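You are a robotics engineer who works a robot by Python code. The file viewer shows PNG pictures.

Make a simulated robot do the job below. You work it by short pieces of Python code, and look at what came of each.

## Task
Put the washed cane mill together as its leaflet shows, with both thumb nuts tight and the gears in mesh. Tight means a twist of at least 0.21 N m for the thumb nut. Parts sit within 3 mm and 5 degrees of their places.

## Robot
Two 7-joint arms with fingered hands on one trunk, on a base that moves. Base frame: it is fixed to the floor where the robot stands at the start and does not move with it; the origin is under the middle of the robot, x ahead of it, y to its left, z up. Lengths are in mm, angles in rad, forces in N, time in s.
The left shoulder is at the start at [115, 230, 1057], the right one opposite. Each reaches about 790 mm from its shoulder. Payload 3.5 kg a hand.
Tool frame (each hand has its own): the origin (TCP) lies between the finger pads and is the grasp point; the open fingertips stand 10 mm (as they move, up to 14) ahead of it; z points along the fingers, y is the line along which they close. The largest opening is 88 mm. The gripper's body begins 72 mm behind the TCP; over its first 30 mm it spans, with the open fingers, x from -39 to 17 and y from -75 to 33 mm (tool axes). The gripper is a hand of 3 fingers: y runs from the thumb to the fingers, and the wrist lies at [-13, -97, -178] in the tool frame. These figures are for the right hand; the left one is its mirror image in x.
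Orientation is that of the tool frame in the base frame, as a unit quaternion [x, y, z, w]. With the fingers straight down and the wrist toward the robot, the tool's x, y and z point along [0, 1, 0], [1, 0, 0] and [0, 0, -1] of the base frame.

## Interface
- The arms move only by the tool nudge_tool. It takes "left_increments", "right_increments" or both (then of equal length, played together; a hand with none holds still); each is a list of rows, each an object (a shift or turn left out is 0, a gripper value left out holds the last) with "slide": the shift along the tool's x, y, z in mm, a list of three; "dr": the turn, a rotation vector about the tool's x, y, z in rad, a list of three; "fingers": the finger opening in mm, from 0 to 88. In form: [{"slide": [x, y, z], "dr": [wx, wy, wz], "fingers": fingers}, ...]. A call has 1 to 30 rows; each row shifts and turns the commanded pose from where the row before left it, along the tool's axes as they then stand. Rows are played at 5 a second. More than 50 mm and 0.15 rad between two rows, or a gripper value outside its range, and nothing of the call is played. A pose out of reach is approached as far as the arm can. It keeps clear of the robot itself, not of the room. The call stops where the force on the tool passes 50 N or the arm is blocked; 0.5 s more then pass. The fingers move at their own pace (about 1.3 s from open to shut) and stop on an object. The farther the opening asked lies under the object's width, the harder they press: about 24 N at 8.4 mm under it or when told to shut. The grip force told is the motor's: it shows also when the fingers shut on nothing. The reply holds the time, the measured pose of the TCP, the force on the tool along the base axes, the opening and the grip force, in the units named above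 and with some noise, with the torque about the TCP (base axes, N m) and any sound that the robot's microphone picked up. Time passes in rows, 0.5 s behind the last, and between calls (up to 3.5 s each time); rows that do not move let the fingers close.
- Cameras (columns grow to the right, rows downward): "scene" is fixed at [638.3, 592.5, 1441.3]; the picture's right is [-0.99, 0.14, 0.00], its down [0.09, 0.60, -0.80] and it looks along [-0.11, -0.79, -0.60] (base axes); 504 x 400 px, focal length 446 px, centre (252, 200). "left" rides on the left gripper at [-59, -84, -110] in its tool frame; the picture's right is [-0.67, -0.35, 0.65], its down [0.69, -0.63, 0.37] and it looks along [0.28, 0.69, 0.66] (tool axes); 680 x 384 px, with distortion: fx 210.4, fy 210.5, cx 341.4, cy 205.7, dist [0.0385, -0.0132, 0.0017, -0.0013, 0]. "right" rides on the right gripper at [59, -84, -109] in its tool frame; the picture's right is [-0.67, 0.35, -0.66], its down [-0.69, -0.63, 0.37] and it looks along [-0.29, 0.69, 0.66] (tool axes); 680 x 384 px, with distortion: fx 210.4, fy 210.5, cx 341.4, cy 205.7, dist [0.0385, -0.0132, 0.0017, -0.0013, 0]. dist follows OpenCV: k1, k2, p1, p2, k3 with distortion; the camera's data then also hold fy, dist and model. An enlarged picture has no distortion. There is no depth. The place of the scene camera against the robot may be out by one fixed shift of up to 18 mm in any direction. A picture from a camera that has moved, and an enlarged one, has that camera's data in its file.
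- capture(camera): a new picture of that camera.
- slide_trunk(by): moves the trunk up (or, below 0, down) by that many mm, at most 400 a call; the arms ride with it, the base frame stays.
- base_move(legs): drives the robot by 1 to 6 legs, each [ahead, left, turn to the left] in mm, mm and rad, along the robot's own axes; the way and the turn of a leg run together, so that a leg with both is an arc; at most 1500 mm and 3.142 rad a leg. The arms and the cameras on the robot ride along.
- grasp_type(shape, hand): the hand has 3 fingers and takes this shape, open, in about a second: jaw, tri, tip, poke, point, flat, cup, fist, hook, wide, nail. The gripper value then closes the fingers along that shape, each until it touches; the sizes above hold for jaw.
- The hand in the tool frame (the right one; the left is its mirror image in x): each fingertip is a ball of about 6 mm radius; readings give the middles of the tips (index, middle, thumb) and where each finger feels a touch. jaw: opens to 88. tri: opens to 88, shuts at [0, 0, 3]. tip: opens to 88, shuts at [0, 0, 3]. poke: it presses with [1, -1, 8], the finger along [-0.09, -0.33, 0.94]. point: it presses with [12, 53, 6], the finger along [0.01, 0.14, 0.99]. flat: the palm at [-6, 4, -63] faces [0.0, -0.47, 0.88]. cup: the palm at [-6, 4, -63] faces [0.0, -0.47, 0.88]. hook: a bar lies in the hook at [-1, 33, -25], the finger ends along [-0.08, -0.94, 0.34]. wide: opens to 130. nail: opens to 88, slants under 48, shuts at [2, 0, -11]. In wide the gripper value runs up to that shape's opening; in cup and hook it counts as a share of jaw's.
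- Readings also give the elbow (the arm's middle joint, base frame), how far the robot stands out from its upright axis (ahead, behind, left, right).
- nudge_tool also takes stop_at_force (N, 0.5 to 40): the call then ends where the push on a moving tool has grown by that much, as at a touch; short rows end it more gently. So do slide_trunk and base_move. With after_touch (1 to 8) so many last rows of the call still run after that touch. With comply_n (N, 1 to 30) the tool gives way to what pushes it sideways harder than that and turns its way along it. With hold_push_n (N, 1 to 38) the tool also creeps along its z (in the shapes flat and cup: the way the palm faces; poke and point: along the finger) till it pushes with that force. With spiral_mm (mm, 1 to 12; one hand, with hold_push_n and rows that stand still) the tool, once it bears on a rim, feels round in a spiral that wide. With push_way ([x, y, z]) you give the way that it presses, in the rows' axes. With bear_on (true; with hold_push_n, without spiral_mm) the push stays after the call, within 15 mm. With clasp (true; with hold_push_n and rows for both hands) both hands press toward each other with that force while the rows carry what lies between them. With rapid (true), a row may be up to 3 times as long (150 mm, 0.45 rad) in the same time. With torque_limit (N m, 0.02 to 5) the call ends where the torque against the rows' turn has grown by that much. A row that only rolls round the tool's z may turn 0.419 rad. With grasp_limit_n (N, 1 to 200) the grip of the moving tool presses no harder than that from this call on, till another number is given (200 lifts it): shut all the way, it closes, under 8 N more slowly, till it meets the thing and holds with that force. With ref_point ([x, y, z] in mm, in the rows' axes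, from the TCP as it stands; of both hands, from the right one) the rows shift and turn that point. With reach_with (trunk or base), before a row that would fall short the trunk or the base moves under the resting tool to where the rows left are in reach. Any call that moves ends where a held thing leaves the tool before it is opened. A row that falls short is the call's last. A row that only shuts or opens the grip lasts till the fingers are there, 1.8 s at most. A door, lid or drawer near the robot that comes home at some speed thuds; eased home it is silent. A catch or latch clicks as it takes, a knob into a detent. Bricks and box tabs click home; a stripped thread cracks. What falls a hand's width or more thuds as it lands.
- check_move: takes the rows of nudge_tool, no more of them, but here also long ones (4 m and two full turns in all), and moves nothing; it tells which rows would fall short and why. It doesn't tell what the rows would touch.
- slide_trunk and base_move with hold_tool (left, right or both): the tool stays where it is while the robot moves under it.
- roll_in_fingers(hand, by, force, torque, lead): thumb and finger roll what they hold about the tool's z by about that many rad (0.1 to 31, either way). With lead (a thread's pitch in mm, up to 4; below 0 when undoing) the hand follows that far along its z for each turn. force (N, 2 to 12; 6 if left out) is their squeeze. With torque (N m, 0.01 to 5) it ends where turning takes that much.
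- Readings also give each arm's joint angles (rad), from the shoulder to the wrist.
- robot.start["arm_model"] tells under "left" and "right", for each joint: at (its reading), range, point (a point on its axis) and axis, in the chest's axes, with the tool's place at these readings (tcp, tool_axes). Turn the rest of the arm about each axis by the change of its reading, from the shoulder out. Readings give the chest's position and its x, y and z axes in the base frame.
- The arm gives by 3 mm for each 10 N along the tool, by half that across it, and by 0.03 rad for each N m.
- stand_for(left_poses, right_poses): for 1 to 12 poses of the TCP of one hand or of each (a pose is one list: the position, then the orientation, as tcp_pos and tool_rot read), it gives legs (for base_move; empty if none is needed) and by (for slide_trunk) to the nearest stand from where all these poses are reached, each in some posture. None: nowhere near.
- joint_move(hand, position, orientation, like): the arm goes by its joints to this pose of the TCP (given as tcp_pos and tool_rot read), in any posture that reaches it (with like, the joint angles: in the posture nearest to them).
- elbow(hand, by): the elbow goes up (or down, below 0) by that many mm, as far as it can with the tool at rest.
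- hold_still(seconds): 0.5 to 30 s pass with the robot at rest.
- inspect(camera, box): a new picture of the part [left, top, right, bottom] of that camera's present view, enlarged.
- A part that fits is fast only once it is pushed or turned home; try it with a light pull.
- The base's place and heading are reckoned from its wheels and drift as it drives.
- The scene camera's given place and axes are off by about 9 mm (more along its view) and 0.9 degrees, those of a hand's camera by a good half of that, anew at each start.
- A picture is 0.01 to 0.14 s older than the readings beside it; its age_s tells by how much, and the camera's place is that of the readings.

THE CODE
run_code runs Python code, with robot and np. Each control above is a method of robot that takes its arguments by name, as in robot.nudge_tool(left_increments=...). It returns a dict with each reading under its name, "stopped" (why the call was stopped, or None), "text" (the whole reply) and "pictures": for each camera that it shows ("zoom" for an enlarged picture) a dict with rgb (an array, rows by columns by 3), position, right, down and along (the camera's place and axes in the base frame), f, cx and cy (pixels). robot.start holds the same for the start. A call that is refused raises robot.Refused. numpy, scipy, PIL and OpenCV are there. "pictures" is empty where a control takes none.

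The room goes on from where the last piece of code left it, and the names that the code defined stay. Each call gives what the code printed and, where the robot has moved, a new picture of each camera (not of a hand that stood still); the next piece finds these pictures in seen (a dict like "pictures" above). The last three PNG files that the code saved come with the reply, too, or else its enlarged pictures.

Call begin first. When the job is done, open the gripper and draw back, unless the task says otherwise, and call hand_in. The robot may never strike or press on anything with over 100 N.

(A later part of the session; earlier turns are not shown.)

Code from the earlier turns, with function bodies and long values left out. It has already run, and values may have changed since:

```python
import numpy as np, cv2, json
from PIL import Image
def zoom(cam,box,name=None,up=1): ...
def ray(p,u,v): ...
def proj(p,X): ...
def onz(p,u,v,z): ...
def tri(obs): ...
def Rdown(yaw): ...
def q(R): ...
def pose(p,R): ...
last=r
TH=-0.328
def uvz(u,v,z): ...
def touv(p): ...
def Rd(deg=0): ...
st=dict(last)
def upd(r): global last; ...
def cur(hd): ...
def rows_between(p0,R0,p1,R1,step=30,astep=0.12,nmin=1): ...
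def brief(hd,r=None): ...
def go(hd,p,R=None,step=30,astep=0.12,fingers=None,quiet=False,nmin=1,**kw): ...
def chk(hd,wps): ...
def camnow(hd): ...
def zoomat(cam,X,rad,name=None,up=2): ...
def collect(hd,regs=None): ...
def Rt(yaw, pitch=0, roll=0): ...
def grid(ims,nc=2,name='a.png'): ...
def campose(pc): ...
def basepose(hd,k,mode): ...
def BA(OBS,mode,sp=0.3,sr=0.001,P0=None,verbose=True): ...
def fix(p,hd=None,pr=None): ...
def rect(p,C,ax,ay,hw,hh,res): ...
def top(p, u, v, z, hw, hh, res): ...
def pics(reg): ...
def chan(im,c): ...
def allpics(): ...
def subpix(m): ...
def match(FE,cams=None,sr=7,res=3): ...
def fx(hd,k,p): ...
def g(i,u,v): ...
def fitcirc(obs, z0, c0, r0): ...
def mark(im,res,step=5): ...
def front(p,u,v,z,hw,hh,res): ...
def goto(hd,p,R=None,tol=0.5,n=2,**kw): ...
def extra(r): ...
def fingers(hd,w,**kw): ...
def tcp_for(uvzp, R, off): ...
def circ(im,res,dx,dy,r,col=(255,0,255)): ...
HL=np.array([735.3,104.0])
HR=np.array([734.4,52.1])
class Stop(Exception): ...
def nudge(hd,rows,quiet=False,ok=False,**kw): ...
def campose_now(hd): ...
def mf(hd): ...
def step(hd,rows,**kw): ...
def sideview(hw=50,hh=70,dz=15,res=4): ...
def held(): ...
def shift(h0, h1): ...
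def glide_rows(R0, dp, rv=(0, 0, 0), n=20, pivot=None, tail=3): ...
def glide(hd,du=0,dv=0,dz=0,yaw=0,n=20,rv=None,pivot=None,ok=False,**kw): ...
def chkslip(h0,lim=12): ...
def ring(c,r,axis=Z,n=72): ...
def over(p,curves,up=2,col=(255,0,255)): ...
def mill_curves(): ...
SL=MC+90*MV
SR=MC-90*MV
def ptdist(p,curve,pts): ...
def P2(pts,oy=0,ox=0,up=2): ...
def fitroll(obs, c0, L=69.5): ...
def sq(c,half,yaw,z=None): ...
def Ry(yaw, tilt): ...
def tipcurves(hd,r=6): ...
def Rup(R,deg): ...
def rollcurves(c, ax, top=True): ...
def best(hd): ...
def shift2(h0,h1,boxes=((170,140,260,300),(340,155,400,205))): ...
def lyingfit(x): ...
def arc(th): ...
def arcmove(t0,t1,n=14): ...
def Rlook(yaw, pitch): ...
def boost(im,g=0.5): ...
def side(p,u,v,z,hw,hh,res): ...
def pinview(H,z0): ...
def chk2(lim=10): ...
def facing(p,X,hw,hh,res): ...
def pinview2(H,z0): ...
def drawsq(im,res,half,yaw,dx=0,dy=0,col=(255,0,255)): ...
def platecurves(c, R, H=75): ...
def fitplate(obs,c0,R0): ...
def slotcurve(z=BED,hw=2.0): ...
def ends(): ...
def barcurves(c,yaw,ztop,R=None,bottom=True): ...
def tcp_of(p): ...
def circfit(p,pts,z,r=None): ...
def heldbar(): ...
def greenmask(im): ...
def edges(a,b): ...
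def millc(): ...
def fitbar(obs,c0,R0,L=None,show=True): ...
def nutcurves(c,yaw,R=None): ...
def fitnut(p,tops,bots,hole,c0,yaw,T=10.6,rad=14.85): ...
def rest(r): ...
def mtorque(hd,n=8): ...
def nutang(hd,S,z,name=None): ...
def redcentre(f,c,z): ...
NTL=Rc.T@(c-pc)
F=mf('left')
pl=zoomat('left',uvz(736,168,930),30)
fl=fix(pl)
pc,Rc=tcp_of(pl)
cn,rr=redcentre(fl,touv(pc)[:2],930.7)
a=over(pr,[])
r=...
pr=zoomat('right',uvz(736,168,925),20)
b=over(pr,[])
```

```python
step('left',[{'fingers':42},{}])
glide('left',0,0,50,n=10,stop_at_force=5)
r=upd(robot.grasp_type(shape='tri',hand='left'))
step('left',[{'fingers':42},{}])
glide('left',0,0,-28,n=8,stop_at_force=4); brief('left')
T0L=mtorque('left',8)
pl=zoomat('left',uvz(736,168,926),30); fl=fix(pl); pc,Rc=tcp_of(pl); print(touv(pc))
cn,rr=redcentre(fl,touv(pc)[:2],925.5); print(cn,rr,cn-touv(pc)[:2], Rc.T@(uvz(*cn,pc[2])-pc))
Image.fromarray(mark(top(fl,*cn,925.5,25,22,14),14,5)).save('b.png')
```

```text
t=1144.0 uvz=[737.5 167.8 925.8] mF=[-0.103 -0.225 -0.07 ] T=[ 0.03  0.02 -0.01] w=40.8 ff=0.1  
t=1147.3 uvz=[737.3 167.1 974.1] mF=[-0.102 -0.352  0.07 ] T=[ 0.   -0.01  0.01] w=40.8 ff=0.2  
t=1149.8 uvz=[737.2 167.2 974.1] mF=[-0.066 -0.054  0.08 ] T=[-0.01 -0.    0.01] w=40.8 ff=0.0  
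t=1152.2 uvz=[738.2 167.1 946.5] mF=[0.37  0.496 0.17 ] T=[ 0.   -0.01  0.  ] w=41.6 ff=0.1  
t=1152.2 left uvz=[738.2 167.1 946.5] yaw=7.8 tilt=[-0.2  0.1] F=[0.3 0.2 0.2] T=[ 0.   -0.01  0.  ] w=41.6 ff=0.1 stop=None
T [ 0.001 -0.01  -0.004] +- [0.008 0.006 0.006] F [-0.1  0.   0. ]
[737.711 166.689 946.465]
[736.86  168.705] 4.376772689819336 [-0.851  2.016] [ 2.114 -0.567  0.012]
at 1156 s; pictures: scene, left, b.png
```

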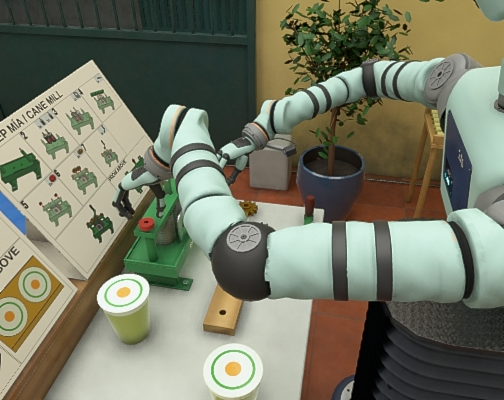

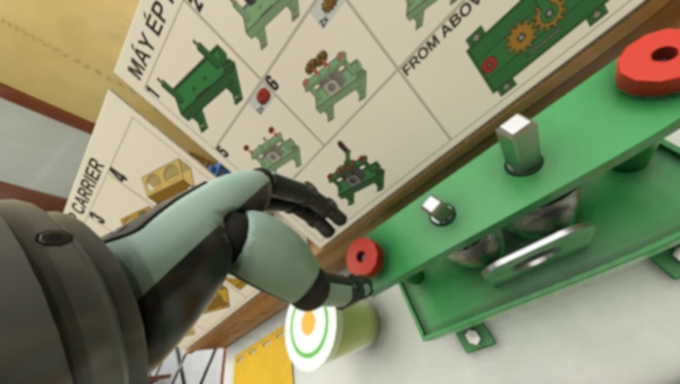

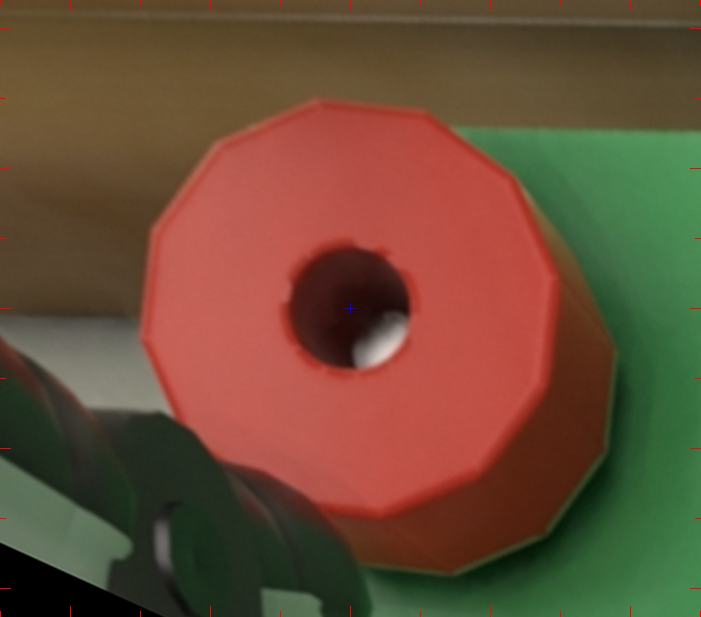

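```python
glide('left',0.6,0,-22,yaw=-14,n=10,stop_at_force=3)
step('left',[{'fingers':0},{},{},{},{},{}],grasp_limit_n=200); print(st['left_fingertips'],st['left_touch'])
ims=[nutang('left',SL,925.5)]
Tp=0
for i in range(22):
    r=step('left',[{'dr':[0,0,0.02]}]*2+[{}]*2)
    T=mtorque('left',4); print('   yaw',np.degrees(np.arctan2(cur('left')[1][1,1],cur('left')[1][0,1])-TH).round(1))
    if i%4==3: ims.append(nutang('left',SL,925.5))
    if T[2]>0.295 or r['stopped'] or T[2]<Tp-0.08: break
    Tp=T[2]
ims.append(nutang('left',SL,925.5))
grid(ims[:6],3,'a.png')
```

```text
t=1159.0 uvz=[736.8 167.6 924.5] mF=[-0.107 -0.089  0.12 ] T=[-0.01 -0.01  0.01] w=41.6 ff=0.1  
t=1161.0 uvz=[736.5 167.2 924.1] mF=[-0.216 -0.295  0.02 ] T=[0.   0.   0.04] w=19.9 ff=24.3  
[[-8.8, 14.4, 2.3], [7.9, 16.2, 2.8], [-1.1, -16.5, 1.8]] [[-6.8, 12.0, 3.2], [7.6, 13.1, 2.3], [-0.2, -13.7, 1.5]]
t=1161.9 uvz=[737.1 167.4 924.3] mF=[-3.102 -0.601  0.06 ] T=[0.04 0.04 0.06] w=19.2 ff=24.2  
T [0.016 0.04  0.16 ] +- [0.01  0.007 0.009] F [-3.7  0.7  0.1]
   yaw -8.0
t=1164.8 uvz=[737.1 167.6 924.5] mF=[-1.998  0.841  0.15 ] T=[ 0.03 -0.01  0.24] w=18.6 ff=23.6  
T [0.023 0.01  0.22 ] +- [0.009 0.012 0.   ] F [-2.5  0.3  0. ]
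   yaw -10.1
t=1167.8 uvz=[738.5 168.7 924.3] mF=[-0.513  2.656 -0.17 ] T=[0.02 0.04 0.18] w=17.4 ff=23.7  
T [-0.007  0.021 -0.015] +- [0.01  0.002 0.027] F [ 0.1  3.  -0.1]
   yaw -12.8
at 1170 s; pictures: scene, left, a.png
```

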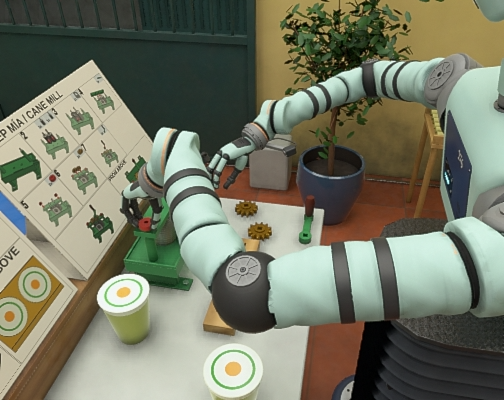

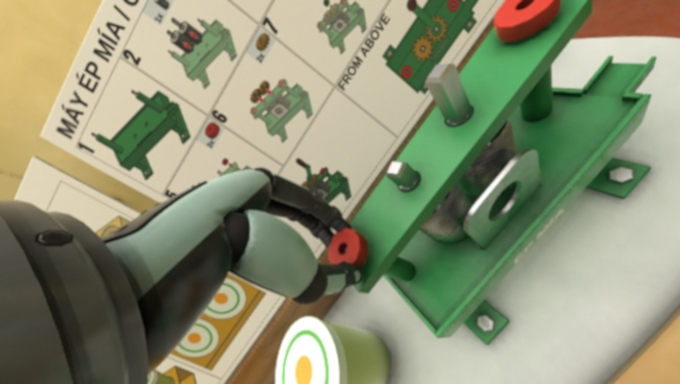

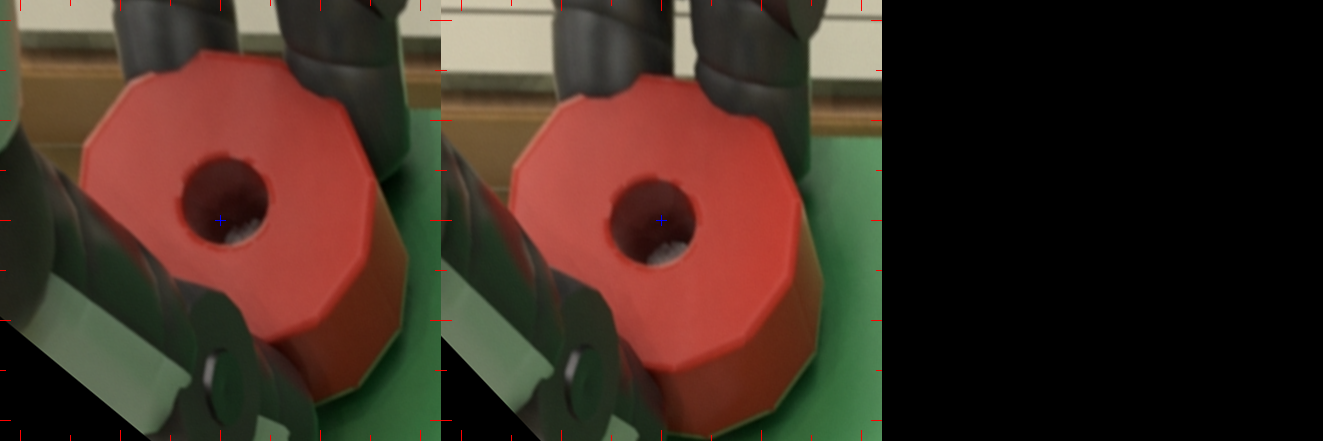

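```python
print(st['left_fingertips'],st['left_touch'],rest(last))
ims=[]
Tp=0
for i in range(12):
    r=step('left',[{'dr':[0,0,0.015]}]*2+[{}]*2)
    T=mtorque('left',4); print('   yaw',np.degrees(np.arctan2(cur('left')[1][1,1],cur('left')[1][0,1])-TH).round(1), st['left_fingertips'])
    if i%3==2: ims.append(nutang('left',SL,925.5))
    if T[2]>0.295 or r['stopped'] or T[2]<Tp-0.1: break
    Tp=T[2]
ims.append(nutang('left',SL,925.5))
grid(ims[:6],3,'a.png')
```

```text
[[-6.5, 15.8, 2.7], [8.6, 14.6, 3.6], [2.4, -16.9, 2.1]] [[-6.5, 13.3, 2.9], [5.7, 11.6, 3.0], [1.1, -13.5, 1.9]] []
t=1170.8 uvz=[738.6 169.3 924.5] mF=[-1.473  3.365  0.16 ] T=[ 0.03 -0.01 -0.1 ] w=18.3 ff=23.9  
T [-0.01   0.028 -0.122] +- [0.009 0.009 0.008] F [-1.5  3.5 -0.1]
   yaw -14.6 [[-6.5, 15.8, 2.7], [7.5, 14.2, 3.3], [1.3, -16.9, 1.4]]
at 1173 s; pictures: scene, a.png
```

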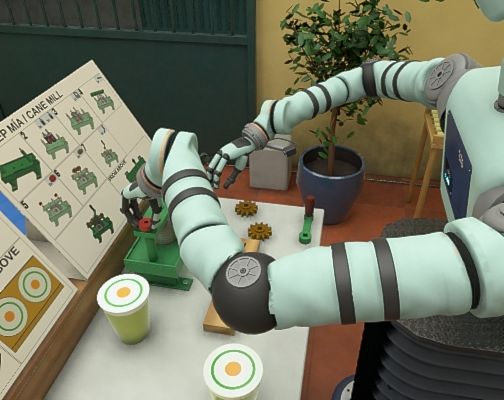

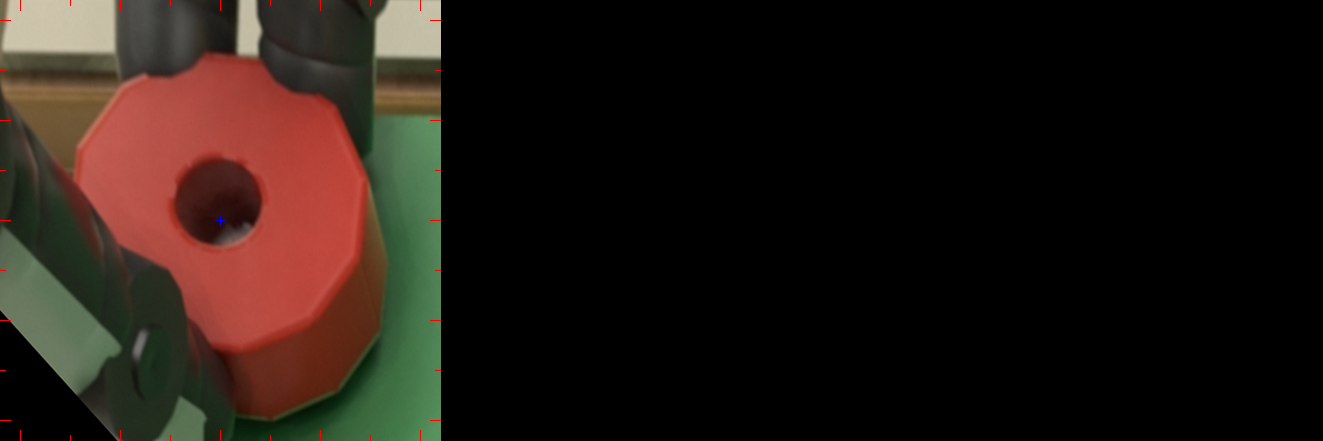

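```python
def yawof(hd): R=cur(hd)[1]; return float(np.degrees(np.arctan2(R[1,1],R[0,1])-TH))
step('left',[{'fingers':40},{}])
glide('left',0,0,0,yaw=-8.5-yawof('left'),n=4)
pl=zoomat('left',uvz(736,168,926),30); fl=fix(pl); pc,Rc=tcp_of(pl); print(touv(pc))
cn,rr=redcentre(fl,touv(pc)[:2],pc[2]+1.2); off=Rc.T@(uvz(*cn,pc[2])-pc); print(off)
ims=[nutang('left',SL,925.5)]
d=touv(Rc@(off-np.array([NTL[0],NTL[1],0]))); print(d)
glide('left',d[0],d[1],0,n=2)
step('left',[{'fingers':0},{},{},{},{},{},{}],grasp_limit_n=200); print(st['left_fingertips'],st['left_touch'])
T=mtorque('left',4)
Tp=-1
for i in range(14):
    F=mf('left'); s=cur('left')[1].T@uvz(*np.clip(F[:2]*0.12,-0.4,0.4),0)
    r=step('left',[{'dr':[0,0,0.012],'slide':[float(s[0]/2),float(s[1]/2),0]}]*2+[{}]*2)
    T=mtorque('left',4); print('   yaw',round(yawof('left'),1), st['left_fingertips'])
    if T[2]>0.29 or r['stopped'] or T[2]<Tp-0.07: break
    Tp=max(Tp,T[2])
ims.append(nutang('left',SL,925.5))
grid(ims[:6],3,'a.png')
```

```text
t=1174.4 uvz=[737.2 167.3 925.4] mF=[-0.447  1.158 -1.   ] T=[0.   0.   0.01] w=40.5 ff=0.0  
t=1175.9 uvz=[736.7 167.3 925.3] mF=[0.025 0.019 0.34 ] T=[ 0.03 -0.01 -0.02] w=40.5 ff=0.1  
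[737.145 165.66  924.665]
[ 2.033 -0.579  0.007]
[ 0.581 -0.14  -0.01 ]
t=1177.0 uvz=[738.9 167.3 925.1] mF=[ 0.197 -0.207  0.18 ] T=[ 0.    0.   -0.02] w=40.5 ff=0.0  
t=1179.4 uvz=[739.  167.2 924.9] mF=[ 0.144 -0.3   -0.12 ] T=[-0.01 -0.    0.12] w=17.3 ff=23.8  
[[-8.8, 12.9, 4.3], [7.2, 14.6, 2.8], [-1.3, -19.5, 1.7]] [[-7.7, 9.7, 4.0], [5.5, 11.3, 3.3], [-0.5, -16.3, 1.9]]
T [-0.005 -0.015  0.128] +- [0.008 0.009 0.008] F [-0.8 -0.   0. ]
t=1182.3 uvz=[739.  167.3 924.8] mF=[-0.174 -2.034  0.13 ] T=[ 0.   -0.03  0.18] w=17.7 ff=24.1  
T [-0.024 -0.032  0.195] +- [0.013 0.003 0.011] F [-0.1 -2.5  0. ]
   yaw -9.8 [[-8.8, 12.9, 4.3], [7.2, 14.6, 2.8], [-1.3, -19.5, 1.7]]
t=1185.2 uvz=[738.8 167.2 924.9] mF=[ 1.624 -1.792  0.07 ] T=[ 0.01 -0.05  0.25] w=17.8 ff=24.0  
T [-0.018 -0.04   0.2  ] +- [0.003 0.009 0.006] F [ 0.9 -3.2 -0. ]
   yaw -10.9 [[-7.1, 14.3, 4.0], [7.2, 14.6, 2.8], [-1.4, -19.0, 2.1]]
t=1188.2 uvz=[738.5 167.5 925. ] mF=[ 2.127  0.766 -0.08 ] T=[-0.02 -0.03  0.15] w=17.4 ff=24.2  
T [-0.013  0.03   0.017] +- [0.01  0.01  0.014] F [2.6 1.8 0. ]
   yaw -12.9 [[-7.1, 14.3, 4.0], [7.2, 14.6, 2.8], [0.8, -18.0, 1.7]]
at 1190 s; pictures: scene, a.png
```

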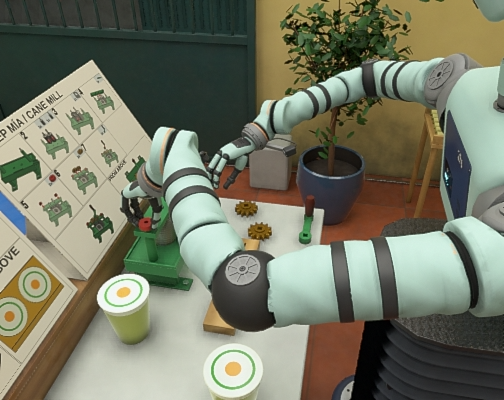

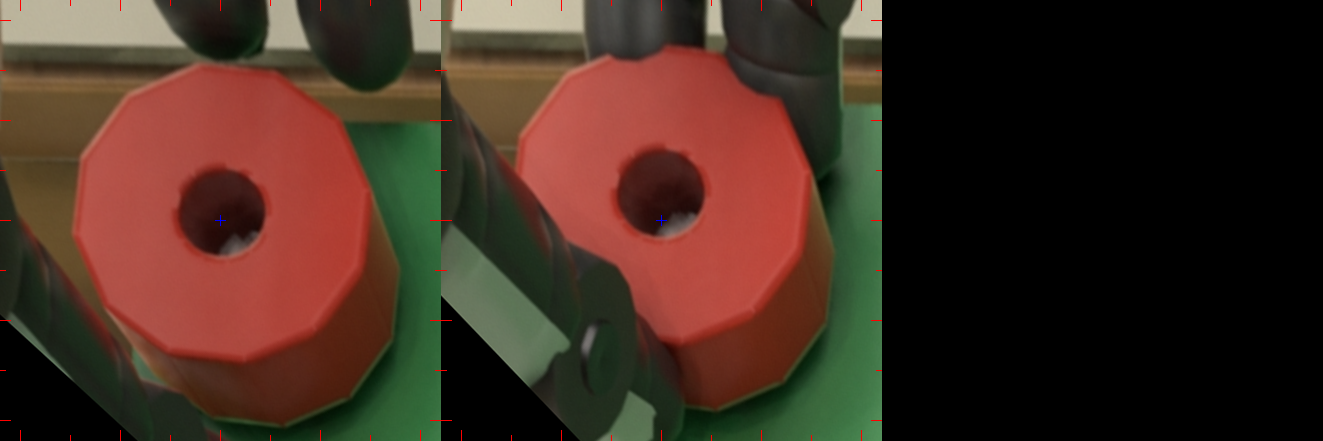

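```python
step('left',[{'fingers':42},{}])
ims=[nutang('left',SL,925.5)]
glide('left',0,0,45,n=8,stop_at_force=5)
ims.append(nutang('left',SL,925.5)); 
p=zoomat('left',uvz(*SR,925.5),28)
if p is not None: ims.append(mark(top(fix(p),*SR,925.5,22,22,10),10,5))
grid(ims,3,'a.png')
chk('left',[(uvz(650,270,975),Rt(-30)),(uvz(640,290,930),Rlook(-48,30))])
chk('right',[(uvz(640,-15,985),Rt(30)),(uvz(736,168,985),Rt(25)),(uvz(736,168,924),Rt(25)),(uvz(736,168,924),Rt(-10))])
```

```text
t=1191.8 uvz=[737.5 166.1 924.7] mF=[ 0.978  1.379 -0.41 ] T=[ 0.01  0.01 -0.01] w=41.8 ff=0.0  
t=1194.8 uvz=[738.  166.8 968.5] mF=[-0.01   0.028 -0.15 ] T=[-0.02  0.03  0.  ] w=41.8 ff=0.3  
every row is in reach
left fingertips at the last pose, as now bent (base frame): [[702.0, 42.0, 941.0], [715.0, 48.0, 942.0], [691.0, 90.0, 915.0]]
right hand would fall short: row 2, 3, 4 (row 2: the arm would meet the other arm; short by 23.0 mm and 0.017 rad; the last pose is in reach with the trunk moved by -150.0 mm; with reach_with the robot looks for a place from which the rows are in reach)
right fingertips at the last pose, as now bent (base frame): [[767.0, -78.0, 922.0], [760.0, -92.0, 922.0], [735.0, -70.0, 923.0]]
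at 1195 s; pictures: scene, left, a.png
```

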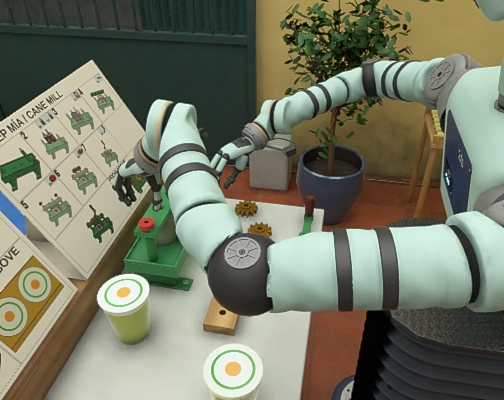

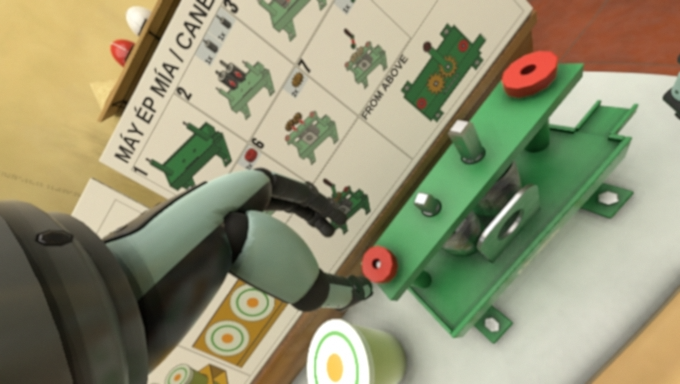

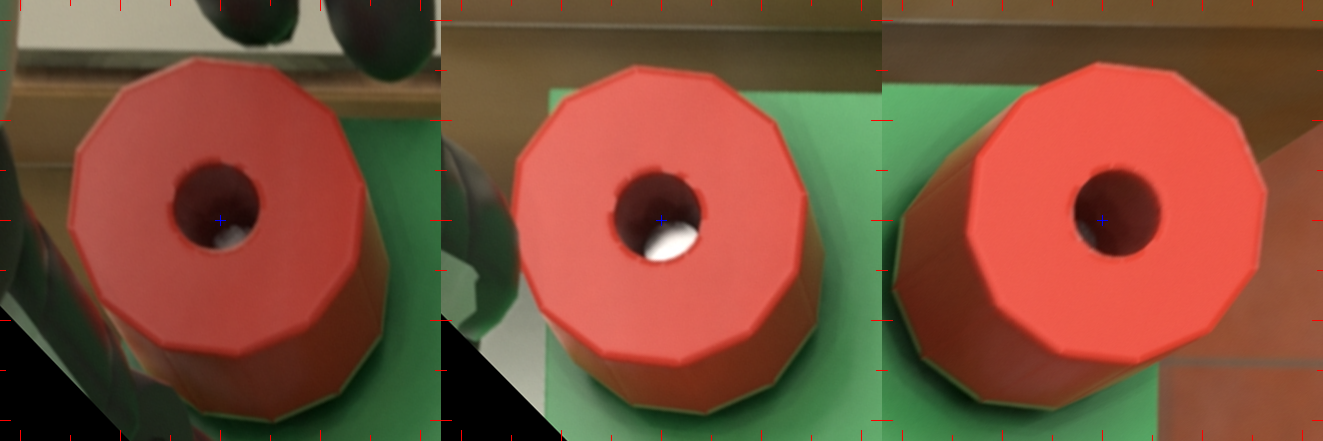

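```python
go('left',uvz(640,285,985),Rt(-30),stop_at_force=8,fingers=20)
go('left',uvz(620,330,935),Rlook(-55,30),stop_at_force=8); print(touv(st['left_elbow']))
chk('right',[(uvz(640,-15,985),Rt(30)),(uvz(736,168,985),Rt(23.5)),(uvz(736,168,924),Rt(23.5)),(uvz(736,168,924),Rt(-10))])
```

```text
t=1201.4 left uvz=[638.8 285.2 987.5] yaw=-29.7 tilt=[0.3 0.1] F=[0.2 0.4 0.3] T=[-0.03  0.04  0.03] w=19.6 ff=0.1 stop=None
t=1205.4 left uvz=[621.4 328.7 933.9] yaw=-55.1 tilt=[ 16.4 -23.6] F=[-0.1  1.3  0.2] T=[ 0.03 -0.01  0.02] w=19.6 ff=0.0 stop=None
[ 298.516  644.105 1014.8  ]
every row is in reach
right fingertips at the last pose, as now bent (base frame): [[768.0, -79.0, 921.0], [761.0, -92.0, 921.0], [735.0, -70.0, 922.0]]
at 1205 s; pictures: scene, left
```

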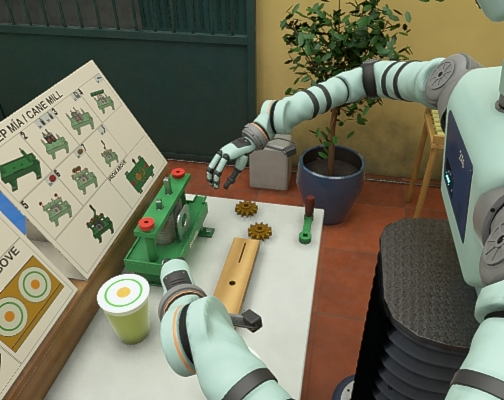

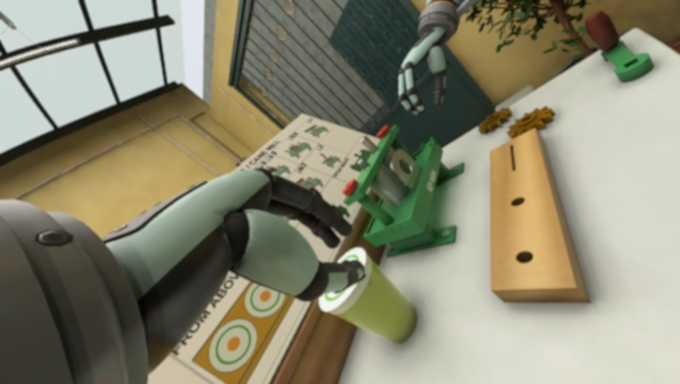

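```python
go('right',uvz(640,-15,985),Rt(30),fingers=42,stop_at_force=8)
go('right',uvz(736,168,985),Rt(23.5),stop_at_force=8)
goto('right',uvz(737,167.5,947),Rt(23.5),step=10,stop_at_force=4,n=1); print(touv(st['right_elbow']),st['right_shape'])
pr=zoomat('right',uvz(*SL,926),30); fr=fix(pr); pc,Rc=tcp_of(pr); print(touv(pc))
cn,rr=redcentre(fr,touv(pc)[:2],925.5); off=Rc.T@(uvz(*cn,pc[2])-pc); print(cn,rr,off)
Image.fromarray(mark(top(fr,*cn,925.5,25,22,14),14,5)).save('b.png')
```

```text
t=1209.8 right uvz=[639.8 -15.8 983.6] yaw=30.2 tilt=[0.1 0.1] F=[-0.2  0.3  0. ] T=[0. 0. 0.] w=40.9 ff=0.1 stop=None
t=1219.1 right uvz=[736.5 167.5 984.7] yaw=23.6 tilt=[-0.2 -0.2] F=[0.7 0.8 0.9] T=[-0.02 -0.02  0.01] w=40.9 ff=0.2 stop=None
t=1221.0 right uvz=[736.9 167.7 947. ] yaw=23.4 tilt=[ 0.1 -0. ] F=[-0.1 -0.   0.3] T=[0.01 0.01 0.03] w=40.9 ff=0.0 stop=None
[ 481.512 -118.709 1101.   ] tri
[736.815 169.734 946.999]
[738.27  168.341] 4.3642219543457035 [-1.855  0.785  0.001]
at 1221 s; pictures: scene, right, b.png
```

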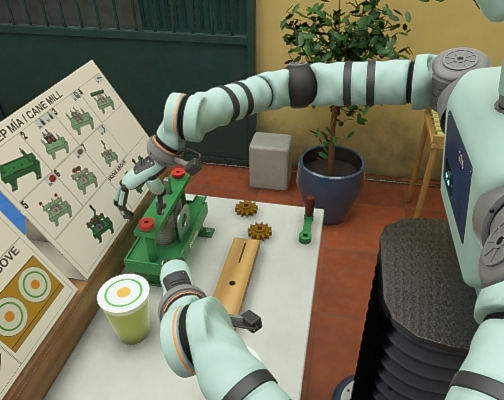

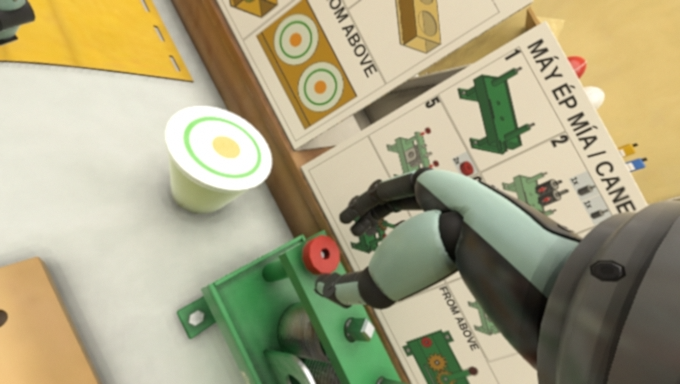

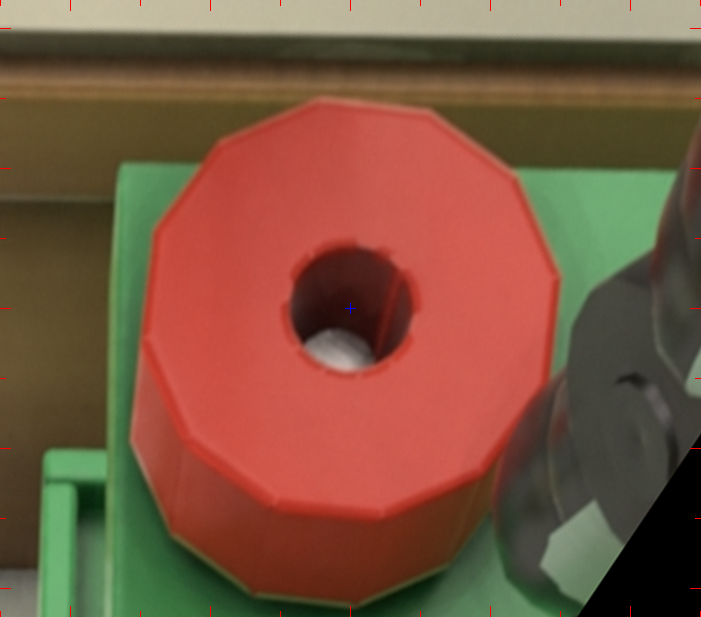

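```python
d=touv(Rc@(off-np.array([-1.0,-1.0,0]))); print(d)
glide('right',d[0],d[1],-22.6,n=10,stop_at_force=3)
step('right',[{'fingers':0},{},{},{},{},{},{}],grasp_limit_n=200); print(st['right_fingertips'],st['right_touch'])
ims=[nutang('right',SL,925.5)]
T=mtorque('right',4); Tp=-1
for i in range(16):
    r=step('right',[{'dr':[0,0,0.015]}]*2+[{}]*2)
    T=mtorque('right',4); print('   yaw',round(yawof('right'),1))
    if T[2]>0.30 or r['stopped'] or T[2]<Tp-0.07: break
    Tp=max(Tp,T[2])
ims.append(nutang('right',SL,925.5))
grid(ims[:6],3,'a.png')
```

```text
[ 1.977 -0.079 -0.004]
t=1223.8 uvz=[739.7 166.9 925. ] mF=[-0.095  0.031 -0.14 ] T=[-0.02  0.02  0.  ] w=40.9 ff=0.0  
t=1226.2 uvz=[738.8 168.4 924.7] mF=[0.164 0.542 0.31 ] T=[ 0.02 -0.03  0.04] w=19.5 ff=16.7  
[[7.8, 14.0, 3.1], [-6.8, 13.6, 4.0], [0.3, -19.8, 1.6]] [[6.1, 11.0, 3.3], [-7.4, 10.0, 3.7], [0.3, -16.7, 2.0]]
T [ 0.001 -0.05   0.038] +- [0.004 0.006 0.01 ] F [-0.4  1.4  0.1]
t=1229.3 uvz=[739.  168.9 924.8] mF=[0.007 2.897 0.25 ] T=[-0.01  0.01  0.02] w=17.9 ff=24.6  
T [-0.022 -0.013  0.018] +- [0.003 0.005 0.01 ] F [ 0.3  2.6 -0.2]
   yaw 21.7
t=1232.3 uvz=[738.9 168.7 924.9] mF=[0.804 2.418 0.09 ] T=[ 0.01 -0.01  0.07] w=17.5 ff=23.5  
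T [ 0.014 -0.017  0.092] +- [0.01  0.01  0.017] F [ 1.   1.5 -0.1]
   yaw 20.3
t=1235.2 uvz=[738.3 168.6 924.8] mF=[ 1.292  3.281 -0.04 ] T=[ 0.04 -0.04  0.19] w=17.5 ff=23.6  
T [ 0.029 -0.024  0.198] +- [0.009 0.003 0.006] F [1.3 2.5 0. ]
   yaw 18.5
t=1238.1 uvz=[738.3 168.7 925. ] mF=[ 1.959  2.779 -0.76 ] T=[ 0.04 -0.03  0.22] w=17.6 ff=24.0  
T [ 0.028 -0.043  0.21 ] +- [0.005 0.012 0.018] F [ 2.3  1.3 -0.1]
   yaw 16.7
t=1241.2 uvz=[738.4 166.9 925.1] mF=[-1.378 -3.184  0.48 ] T=[-0.04 -0.04  0.16] w=17.7 ff=23.6  
T [-0.015 -0.071  0.02 ] +- [0.021 0.007 0.009] F [-0.4 -3.9  0.1]
   yaw 14.5
at 1243 s; pictures: scene, right, a.png
```

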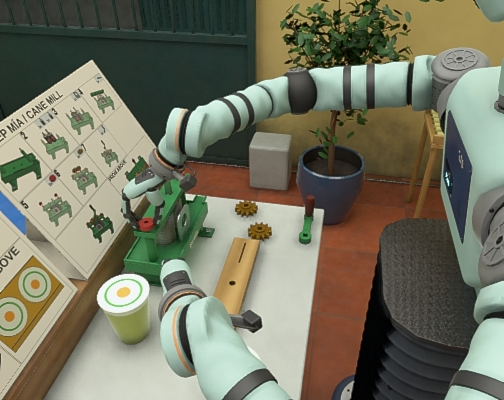

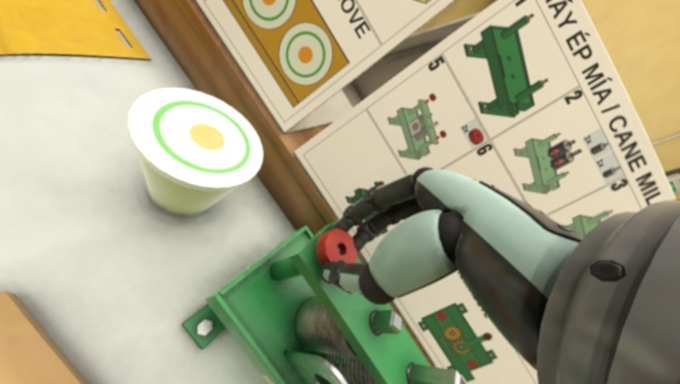

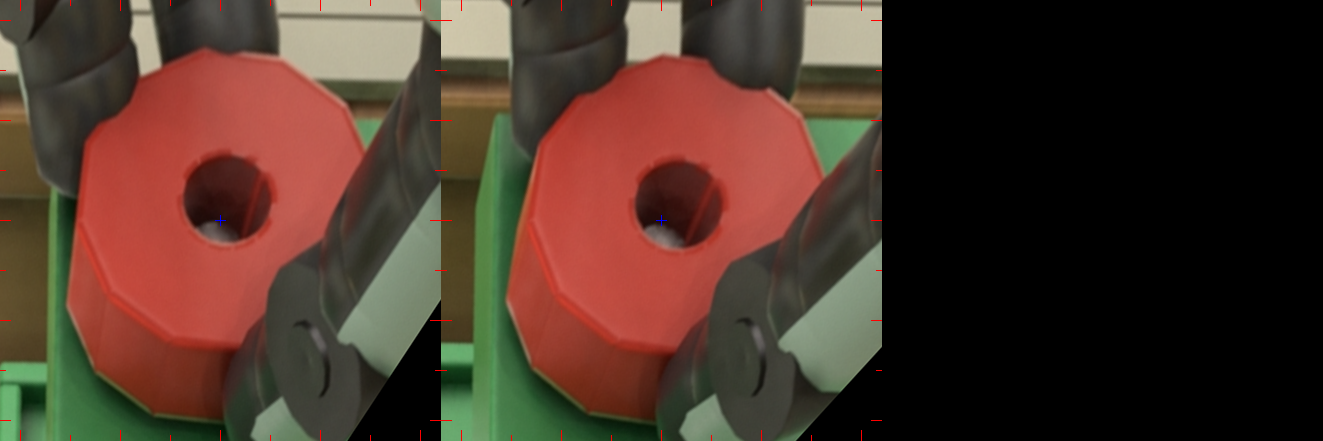

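```python
step('right',[{'fingers':42},{}])
glide('right',0,0,50,n=10,stop_at_force=5)
r=upd(robot.grasp_type(shape='tip',hand='right'))
step('right',[{'fingers':42},{}])
def nutfit(hd,S,z=925.5):
    p=zoomat(hd,uvz(*S,z),30); f=fix(p); pc,Rc=tcp_of(p)
    cn,rr=redcentre(f,np.array(S,float),z)
    res=14; im=top(f,*cn,z,20,20,res).astype(float)
    red=(im[...,0]>1.45*im[...,1])&(im[...,0]>80)
    # outer radius on the far side (away from the camera), where the side wall is hidden
    dc=touv(f['position'])[:2]-cn; a0=np.degrees(np.arctan2(-dc[1],-dc[0]))
    A=np.arange(a0-75,a0+75,1.0); rs=np.arange(12,17.5,0.05); out=[]
    for a in A:
        xs=20*res-rs*np.sin(np.radians(a))*res; ys=20*res-rs*np.cos(np.radians(a))*res
        m=red[np.round(ys).astype(int),np.round(xs).astype(int)]
        out.append(rs[np.argmin(m)] if (m[0] and not m.all()) else np.nan)
    out=np.array(out); ok=np.isfinite(out)&(np.abs(out-14.7)<0.9)
    t=np.radians(A[ok]); M=np.stack([np.ones_like(t),np.cos(t),np.sin(t),np.cos(12*t),np.sin(12*t)],1)
    k=np.linalg.lstsq(M,out[ok],rcond=None)[0]; ang=(np.degrees(np.arctan2(k[4],k[3]))/12)%30
    off=Rc.T@(uvz(*cn,pc[2])-pc)
    print(f'nut vertex angle {ang:.1f} (amp {np.hypot(k[3],k[4]):.2f}, n {ok.sum()}) centre {cn.round(1)} off {off[:2].round(2)}')
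    return ang,off,Rc,mark(top(f,*cn,z,22,22,10),10,5)
glide('right',0,0,-28,yaw=19-yawof('right'),n=8,stop_at_force=4); brief('right')
ang,off,Rc,im=nutfit('right',SL); Image.fromarray(im).save('a.png')
```

```text
t=1244.7 uvz=[738.8 168.3 926.1] mF=[ 0.116 -0.901 -0.73 ] T=[-0.05  0.    0.  ] w=42.1 ff=0.1  
t=1248.0 uvz=[738.3 168.2 975.5] mF=[0.025 0.082 0.2  ] T=[-0.02 -0.01  0.02] w=42.1 ff=0.0  
t=1250.4 uvz=[738.3 168.1 975.5] mF=[0.037 0.076 0.   ] T=[-0.01  0.01 -0.01] w=41.2 ff=0.1  
t=1252.9 uvz=[738.8 168.9 947.2] mF=[ 0.28  -0.296 -0.33 ] T=[-0.04 -0.01  0.  ] w=41.5 ff=0.0  
t=1252.9 right uvz=[738.8 168.9 947.2] yaw=19.1 tilt=[ 0.  -0.3] F=[ 0.2  0.8 -0.8] T=[-0.04 -0.01  0.  ] w=41.5 ff=0.0 stop=None
nut vertex angle 5.6 (amp 0.22, n 148) centre [738.3 166.7] off [-2.55 -1.49]
at 1253 s; pictures: scene, right, a.png
```

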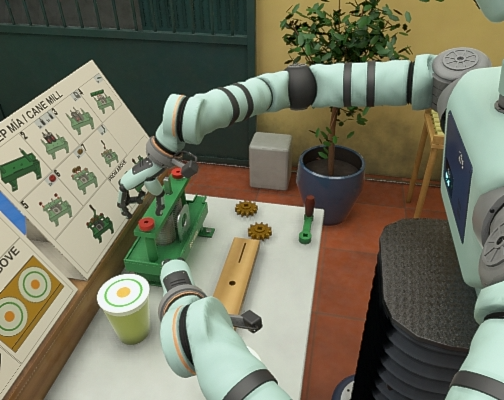

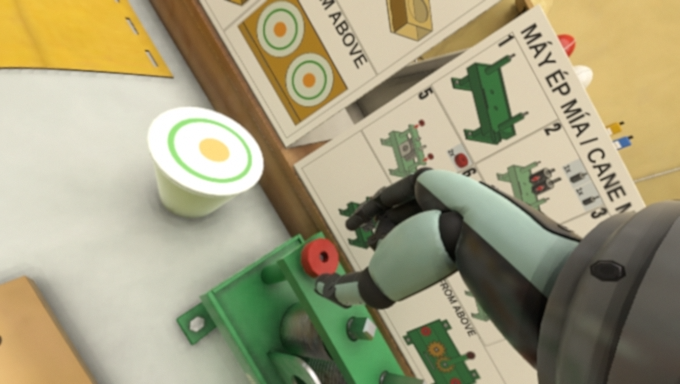

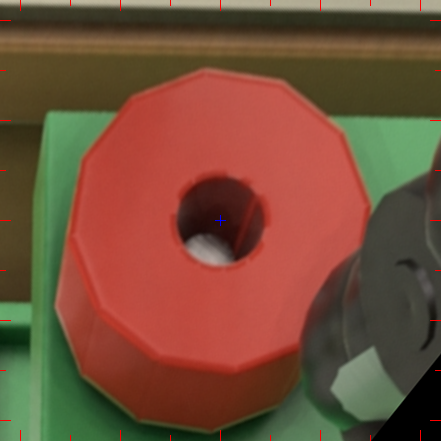

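```python
d=touv(Rc@(off-np.array([-1.0,-0.6,0])))
glide('right',d[0],d[1],-23,n=10,stop_at_force=3)
ang,off,Rc,im=nutfit('right',SL); ims=[im]
d=touv(Rc@(off-np.array([-1.0,-0.6,0])))
if np.hypot(d[0],d[1])>0.6:
    glide('right',d[0],d[1],0,n=2); ang,off,Rc,im=nutfit('right',SL)
step('right',[{'fingers':0},{},{},{}],grasp_limit_n=200); print(st['right_fingertips'],st['right_touch'])
Tp=-1
for i in range(12):
    r=step('right',[{'dr':[0,0,0.02]}]*2+[{}]*2)
    T=mtorque('right',3); print('   yaw',round(yawof('right'),1))
    if T[2]>0.295 or r['stopped'] or T[2]<Tp-0.07: break
    Tp=max(Tp,T[2])
ims.append(nutang('right',SL,925.5))
step('right',[{'fingers':42},{}])
ang,off,Rc,im=nutfit('right',SL); ims.append(im)
grid(ims,3,'a.png')
```

```text
t=1255.7 uvz=[738.4 166.  924.8] mF=[-0.027  0.329 -0.05 ] T=[-0.01  0.03 -0.01] w=41.5 ff=0.2  
nut vertex angle 6.1 (amp 0.22, n 150) centre [739.6 167.1] off [-0.1   0.05]
t=1256.8 uvz=[739.8 168.  924.8] mF=[-0.014  0.291 -0.21 ] T=[ 0.04 -0.01 -0.01] w=41.5 ff=0.0  
nut vertex angle 6.3 (amp 0.22, n 150) centre [738.9 167.8] off [-1.34 -1.62]
t=1258.9 uvz=[739.7 167.7 924.5] mF=[-0.386 -0.448  0.14 ] T=[ 0.    0.   -0.07] w=20.8 ff=23.8  
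[[0.0, 15.0, 3.1], [-6.9, -3.5, -47.0], [-0.4, -19.1, 2.4]] [[-0.5, 12.5, 3.2], None, [0.3, -16.5, 2.2]]
t=1259.8 uvz=[739.4 167.9 924.5] mF=[-0.054  0.066  0.15 ] T=[0.02 0.01 0.  ] w=20.7 ff=24.3  
T [-0.002  0.017 -0.007] +- [0.005 0.007 0.005] F [0.5 1.1 0.1]
   yaw 16.8
t=1262.6 uvz=[739.5 168.1 924.4] mF=[-0.305  0.804  0.26 ] T=[ 0.01 -0.01 -0.03] w=20.1 ff=24.2  
T [0.003 0.012 0.033] +- [0.015 0.009 0.005] F [-0.7 -0.3 -0.1]
   yaw 14.7
t=1264.9 uvz=[739.8 167.9 924.5] mF=[-1.905  0.725 -0.31 ] T=[0.01 0.01 0.07] w=20.0 ff=23.7  
T [-0.016  0.005  0.077] +- [0.006 0.006 0.012] F [-2.   0.3 -0. ]
   yaw 12.6
t=1267.3 uvz=[739.6 167.8 924.6] mF=[-2.187  0.872 -0.22 ] T=[0.04 0.01 0.16] w=19.9 ff=23.9  
T [0.017 0.002 0.153] +- [0.007 0.008 0.005] F [-1.8  0.1  0.1]
   yaw 10.4
t=1269.7 uvz=[739.7 168.1 924.6] mF=[-1.421 -1.413  0.27 ] T=[-0.01  0.01  0.21] w=19.8 ff=23.6  
T [-0.003  0.009  0.23 ] +- [0.007 0.009 0.014] F [-1.6 -1.8  0.2]
   yaw 8.1
t=1272.1 uvz=[739.7 167.5 924.6] mF=[-1.016 -2.384  0.27 ] T=[-0.01  0.04  0.27] w=19.3 ff=23.9  
T [-0.012  0.003  0.27 ] +- [0.004 0.004 0.009] F [-1.6 -2.7  0.2]
   yaw 5.9
t=1274.5 uvz=[739.5 167.6 924.9] mF=[-1.751 -0.691 -0.5  ] T=[0.01 0.03 0.29] w=19.3 ff=24.4  
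T [ 0.038 -0.019  0.253] +- [0.001 0.013 0.012] F [-2.1 -0.3 -0. ]
   yaw 3.7
t=1276.9 uvz=[739.5 167.7 924.7] mF=[-1.747 -0.858 -0.01 ] T=[0.02 0.01 0.27] w=19.3 ff=24.1  
T [0.006 0.013 0.27 ] +- [0.013 0.008 0.   ] F [-2.2 -0.5 -0. ]
   yaw 1.2
t=1279.3 uvz=[739.5 167.7 924.6] mF=[-2.283 -0.523 -0.04 ] T=[0.02 0.02 0.27] w=19.3 ff=24.0  
T [0.008 0.006 0.283] +- [0.005 0.013 0.01 ] F [-2.2 -0.2  0. ]
   yaw -0.9
t=1281.7 uvz=[739.5 167.8 924.6] mF=[-2.167 -0.336 -0.48 ] T=[0.02 0.02 0.29] w=19.2 ff=23.7  
T [0.001 0.018 0.287] +- [0.012 0.007 0.011] F [-2.1 -0.4 -0.2]
   yaw -3.1
t=1284.1 uvz=[739.5 167.7 924.7] mF=[-2.187 -0.248 -0.08 ] T=[-0.01 -0.    0.28] w=18.8 ff=24.2  
T [0.003 0.001 0.313] +- [0.012 0.004 0.014] F [-2.3 -1.1  0.2]
   yaw -5.5
t=1287.3 uvz=[740.1 167.8 924.9] mF=[-0.675 -0.283 -0.41 ] T=[-0.    0.03  0.01] w=42.1 ff=0.1  
nut vertex angle 23.8 (amp 0.21, n 150) centre [737.7 167. ] off [-1.74 -2.37]
at 1287 s; pictures: scene, right, a.png
```

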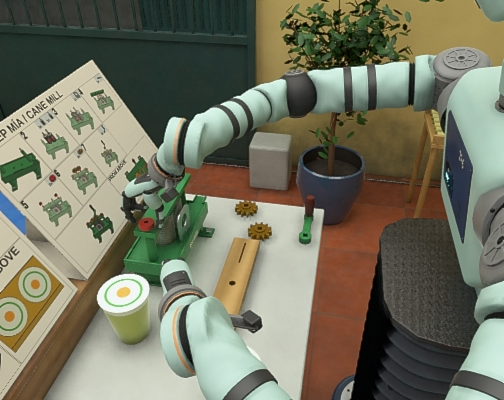

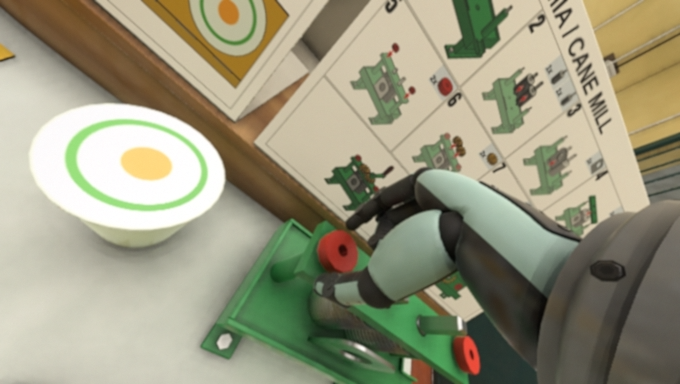

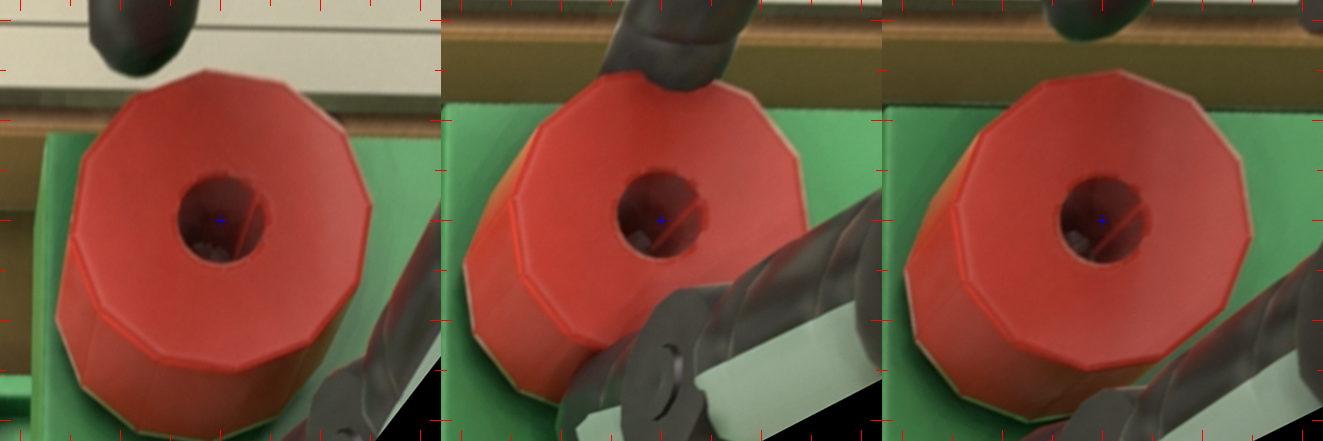

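```python
glide('right',0,0,65,n=10,stop_at_force=5)
go('right',uvz(760,30,990),Rt(15),stop_at_force=6)
ims=[]
for H,z in((HL,933.2),(HR,952)):
    p=zoomat('right',uvz(*H,z),20); f=fix(p); ims.append(mark(top(f,*H,z,14,14,24),24,2))
grid(ims,2,'a.png'); print(touv(tcp_of(p)[0]))
```

```text
t=1291.1 uvz=[739.2 167.3 989.5] mF=[-0.009 -0.003 -0.36 ] T=[ 0.05 -0.02  0.  ] w=42.1 ff=0.1  
t=1297.3 right uvz=[759.7  29.8 991.3] yaw=15.0 tilt=[-0.2 -0.1] F=[0.1 0.1 0. ] T=[-0.01 -0.   -0.04] w=42.1 ff=0.2 stop=None
[760.182  30.304 989.922]
at 1297 s; pictures: scene, right, a.png
```

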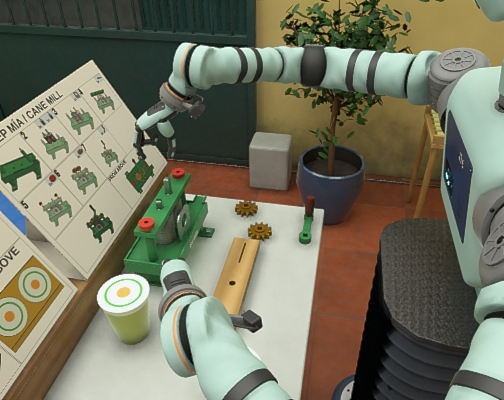

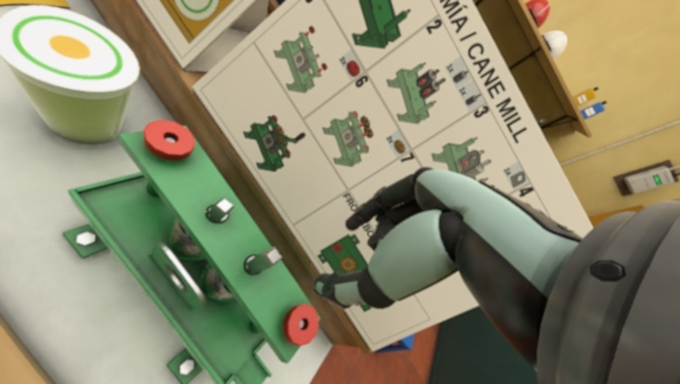

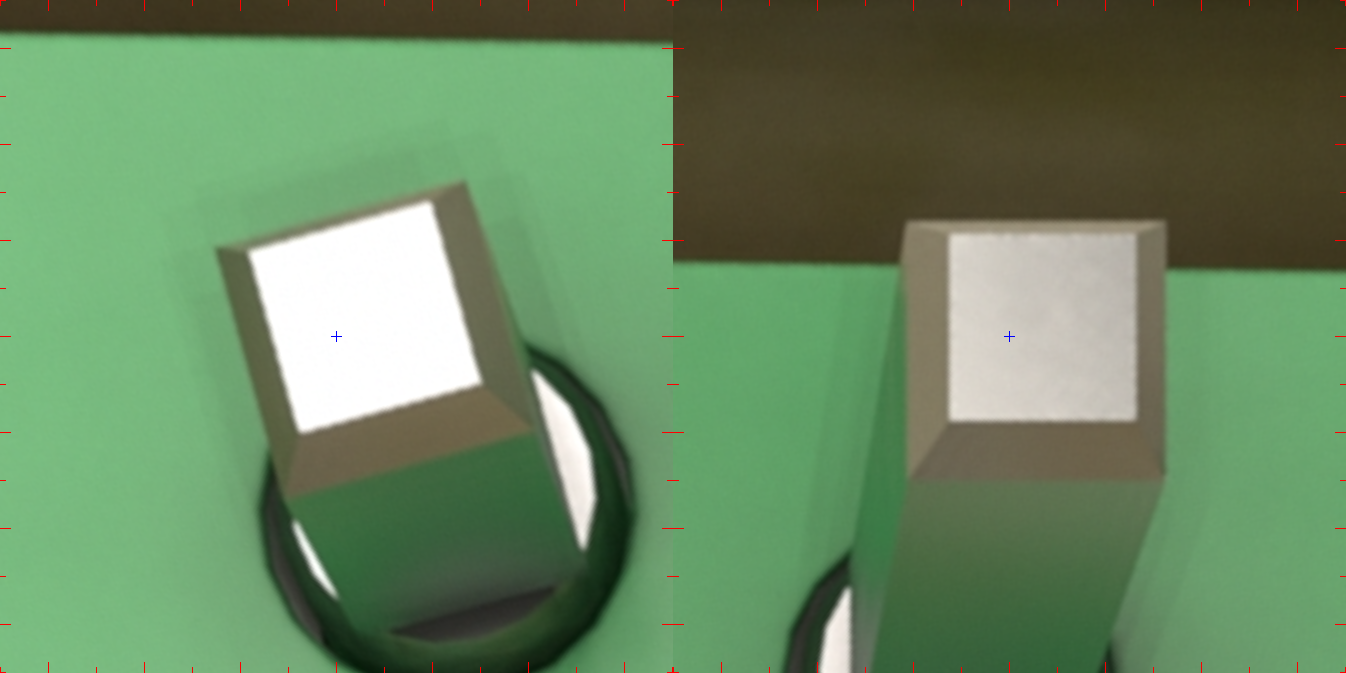

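```python
go('right',uvz(620,-20,985),Rt(15),stop_at_force=8,fingers=72)
go('right',uvz(575,-55,860),Rt(15),stop_at_force=8); print(touv(st['right_elbow']),st['right_joint angles'],st['right_fingertips'])
pg=zoomat('right',uvz(552,-25,775),45); fg=fix(pg); pc,Rc=tcp_of(pg); print(touv(pc))
Image.fromarray(over(fg,[])).save('a.png'); Image.fromarray(mark(top(fg,552,-25,774.5,40,38,10),10,5)).save('b.png')
pl=zoomat('left',uvz(552,-25,772),20); Image.fromarray(over(pl,[])).save('c.png')
```

```text
t=1304.5 right uvz=[618.7 -19.3 984.1] yaw=15.0 tilt=[-0.2 -0.1] F=[ 0.3 -0.6  0.7] T=[ 0.    0.   -0.03] w=72.4 ff=0.0 stop=None
t=1310.4 right uvz=[576.6 -54.  862.1] yaw=15.1 tilt=[ 0.3 -0.2] F=[-0.6  0.3  0.6] T=[-0.03 -0.01  0.02] w=72.4 ff=0.0 stop=None
[ 334.375 -337.261 1068.5  ] [0.92, 1.237, -0.946, 2.199, 1.115, -1.309, 1.382] [[0.3, 40.6, 3.3], [-6.9, -3.6, -39.3], [0.3, -43.0, 2.7]]
[577.446 -53.644 860.917]
at 1310 s; pictures: scene, right, a.png, b.png, c.png
```

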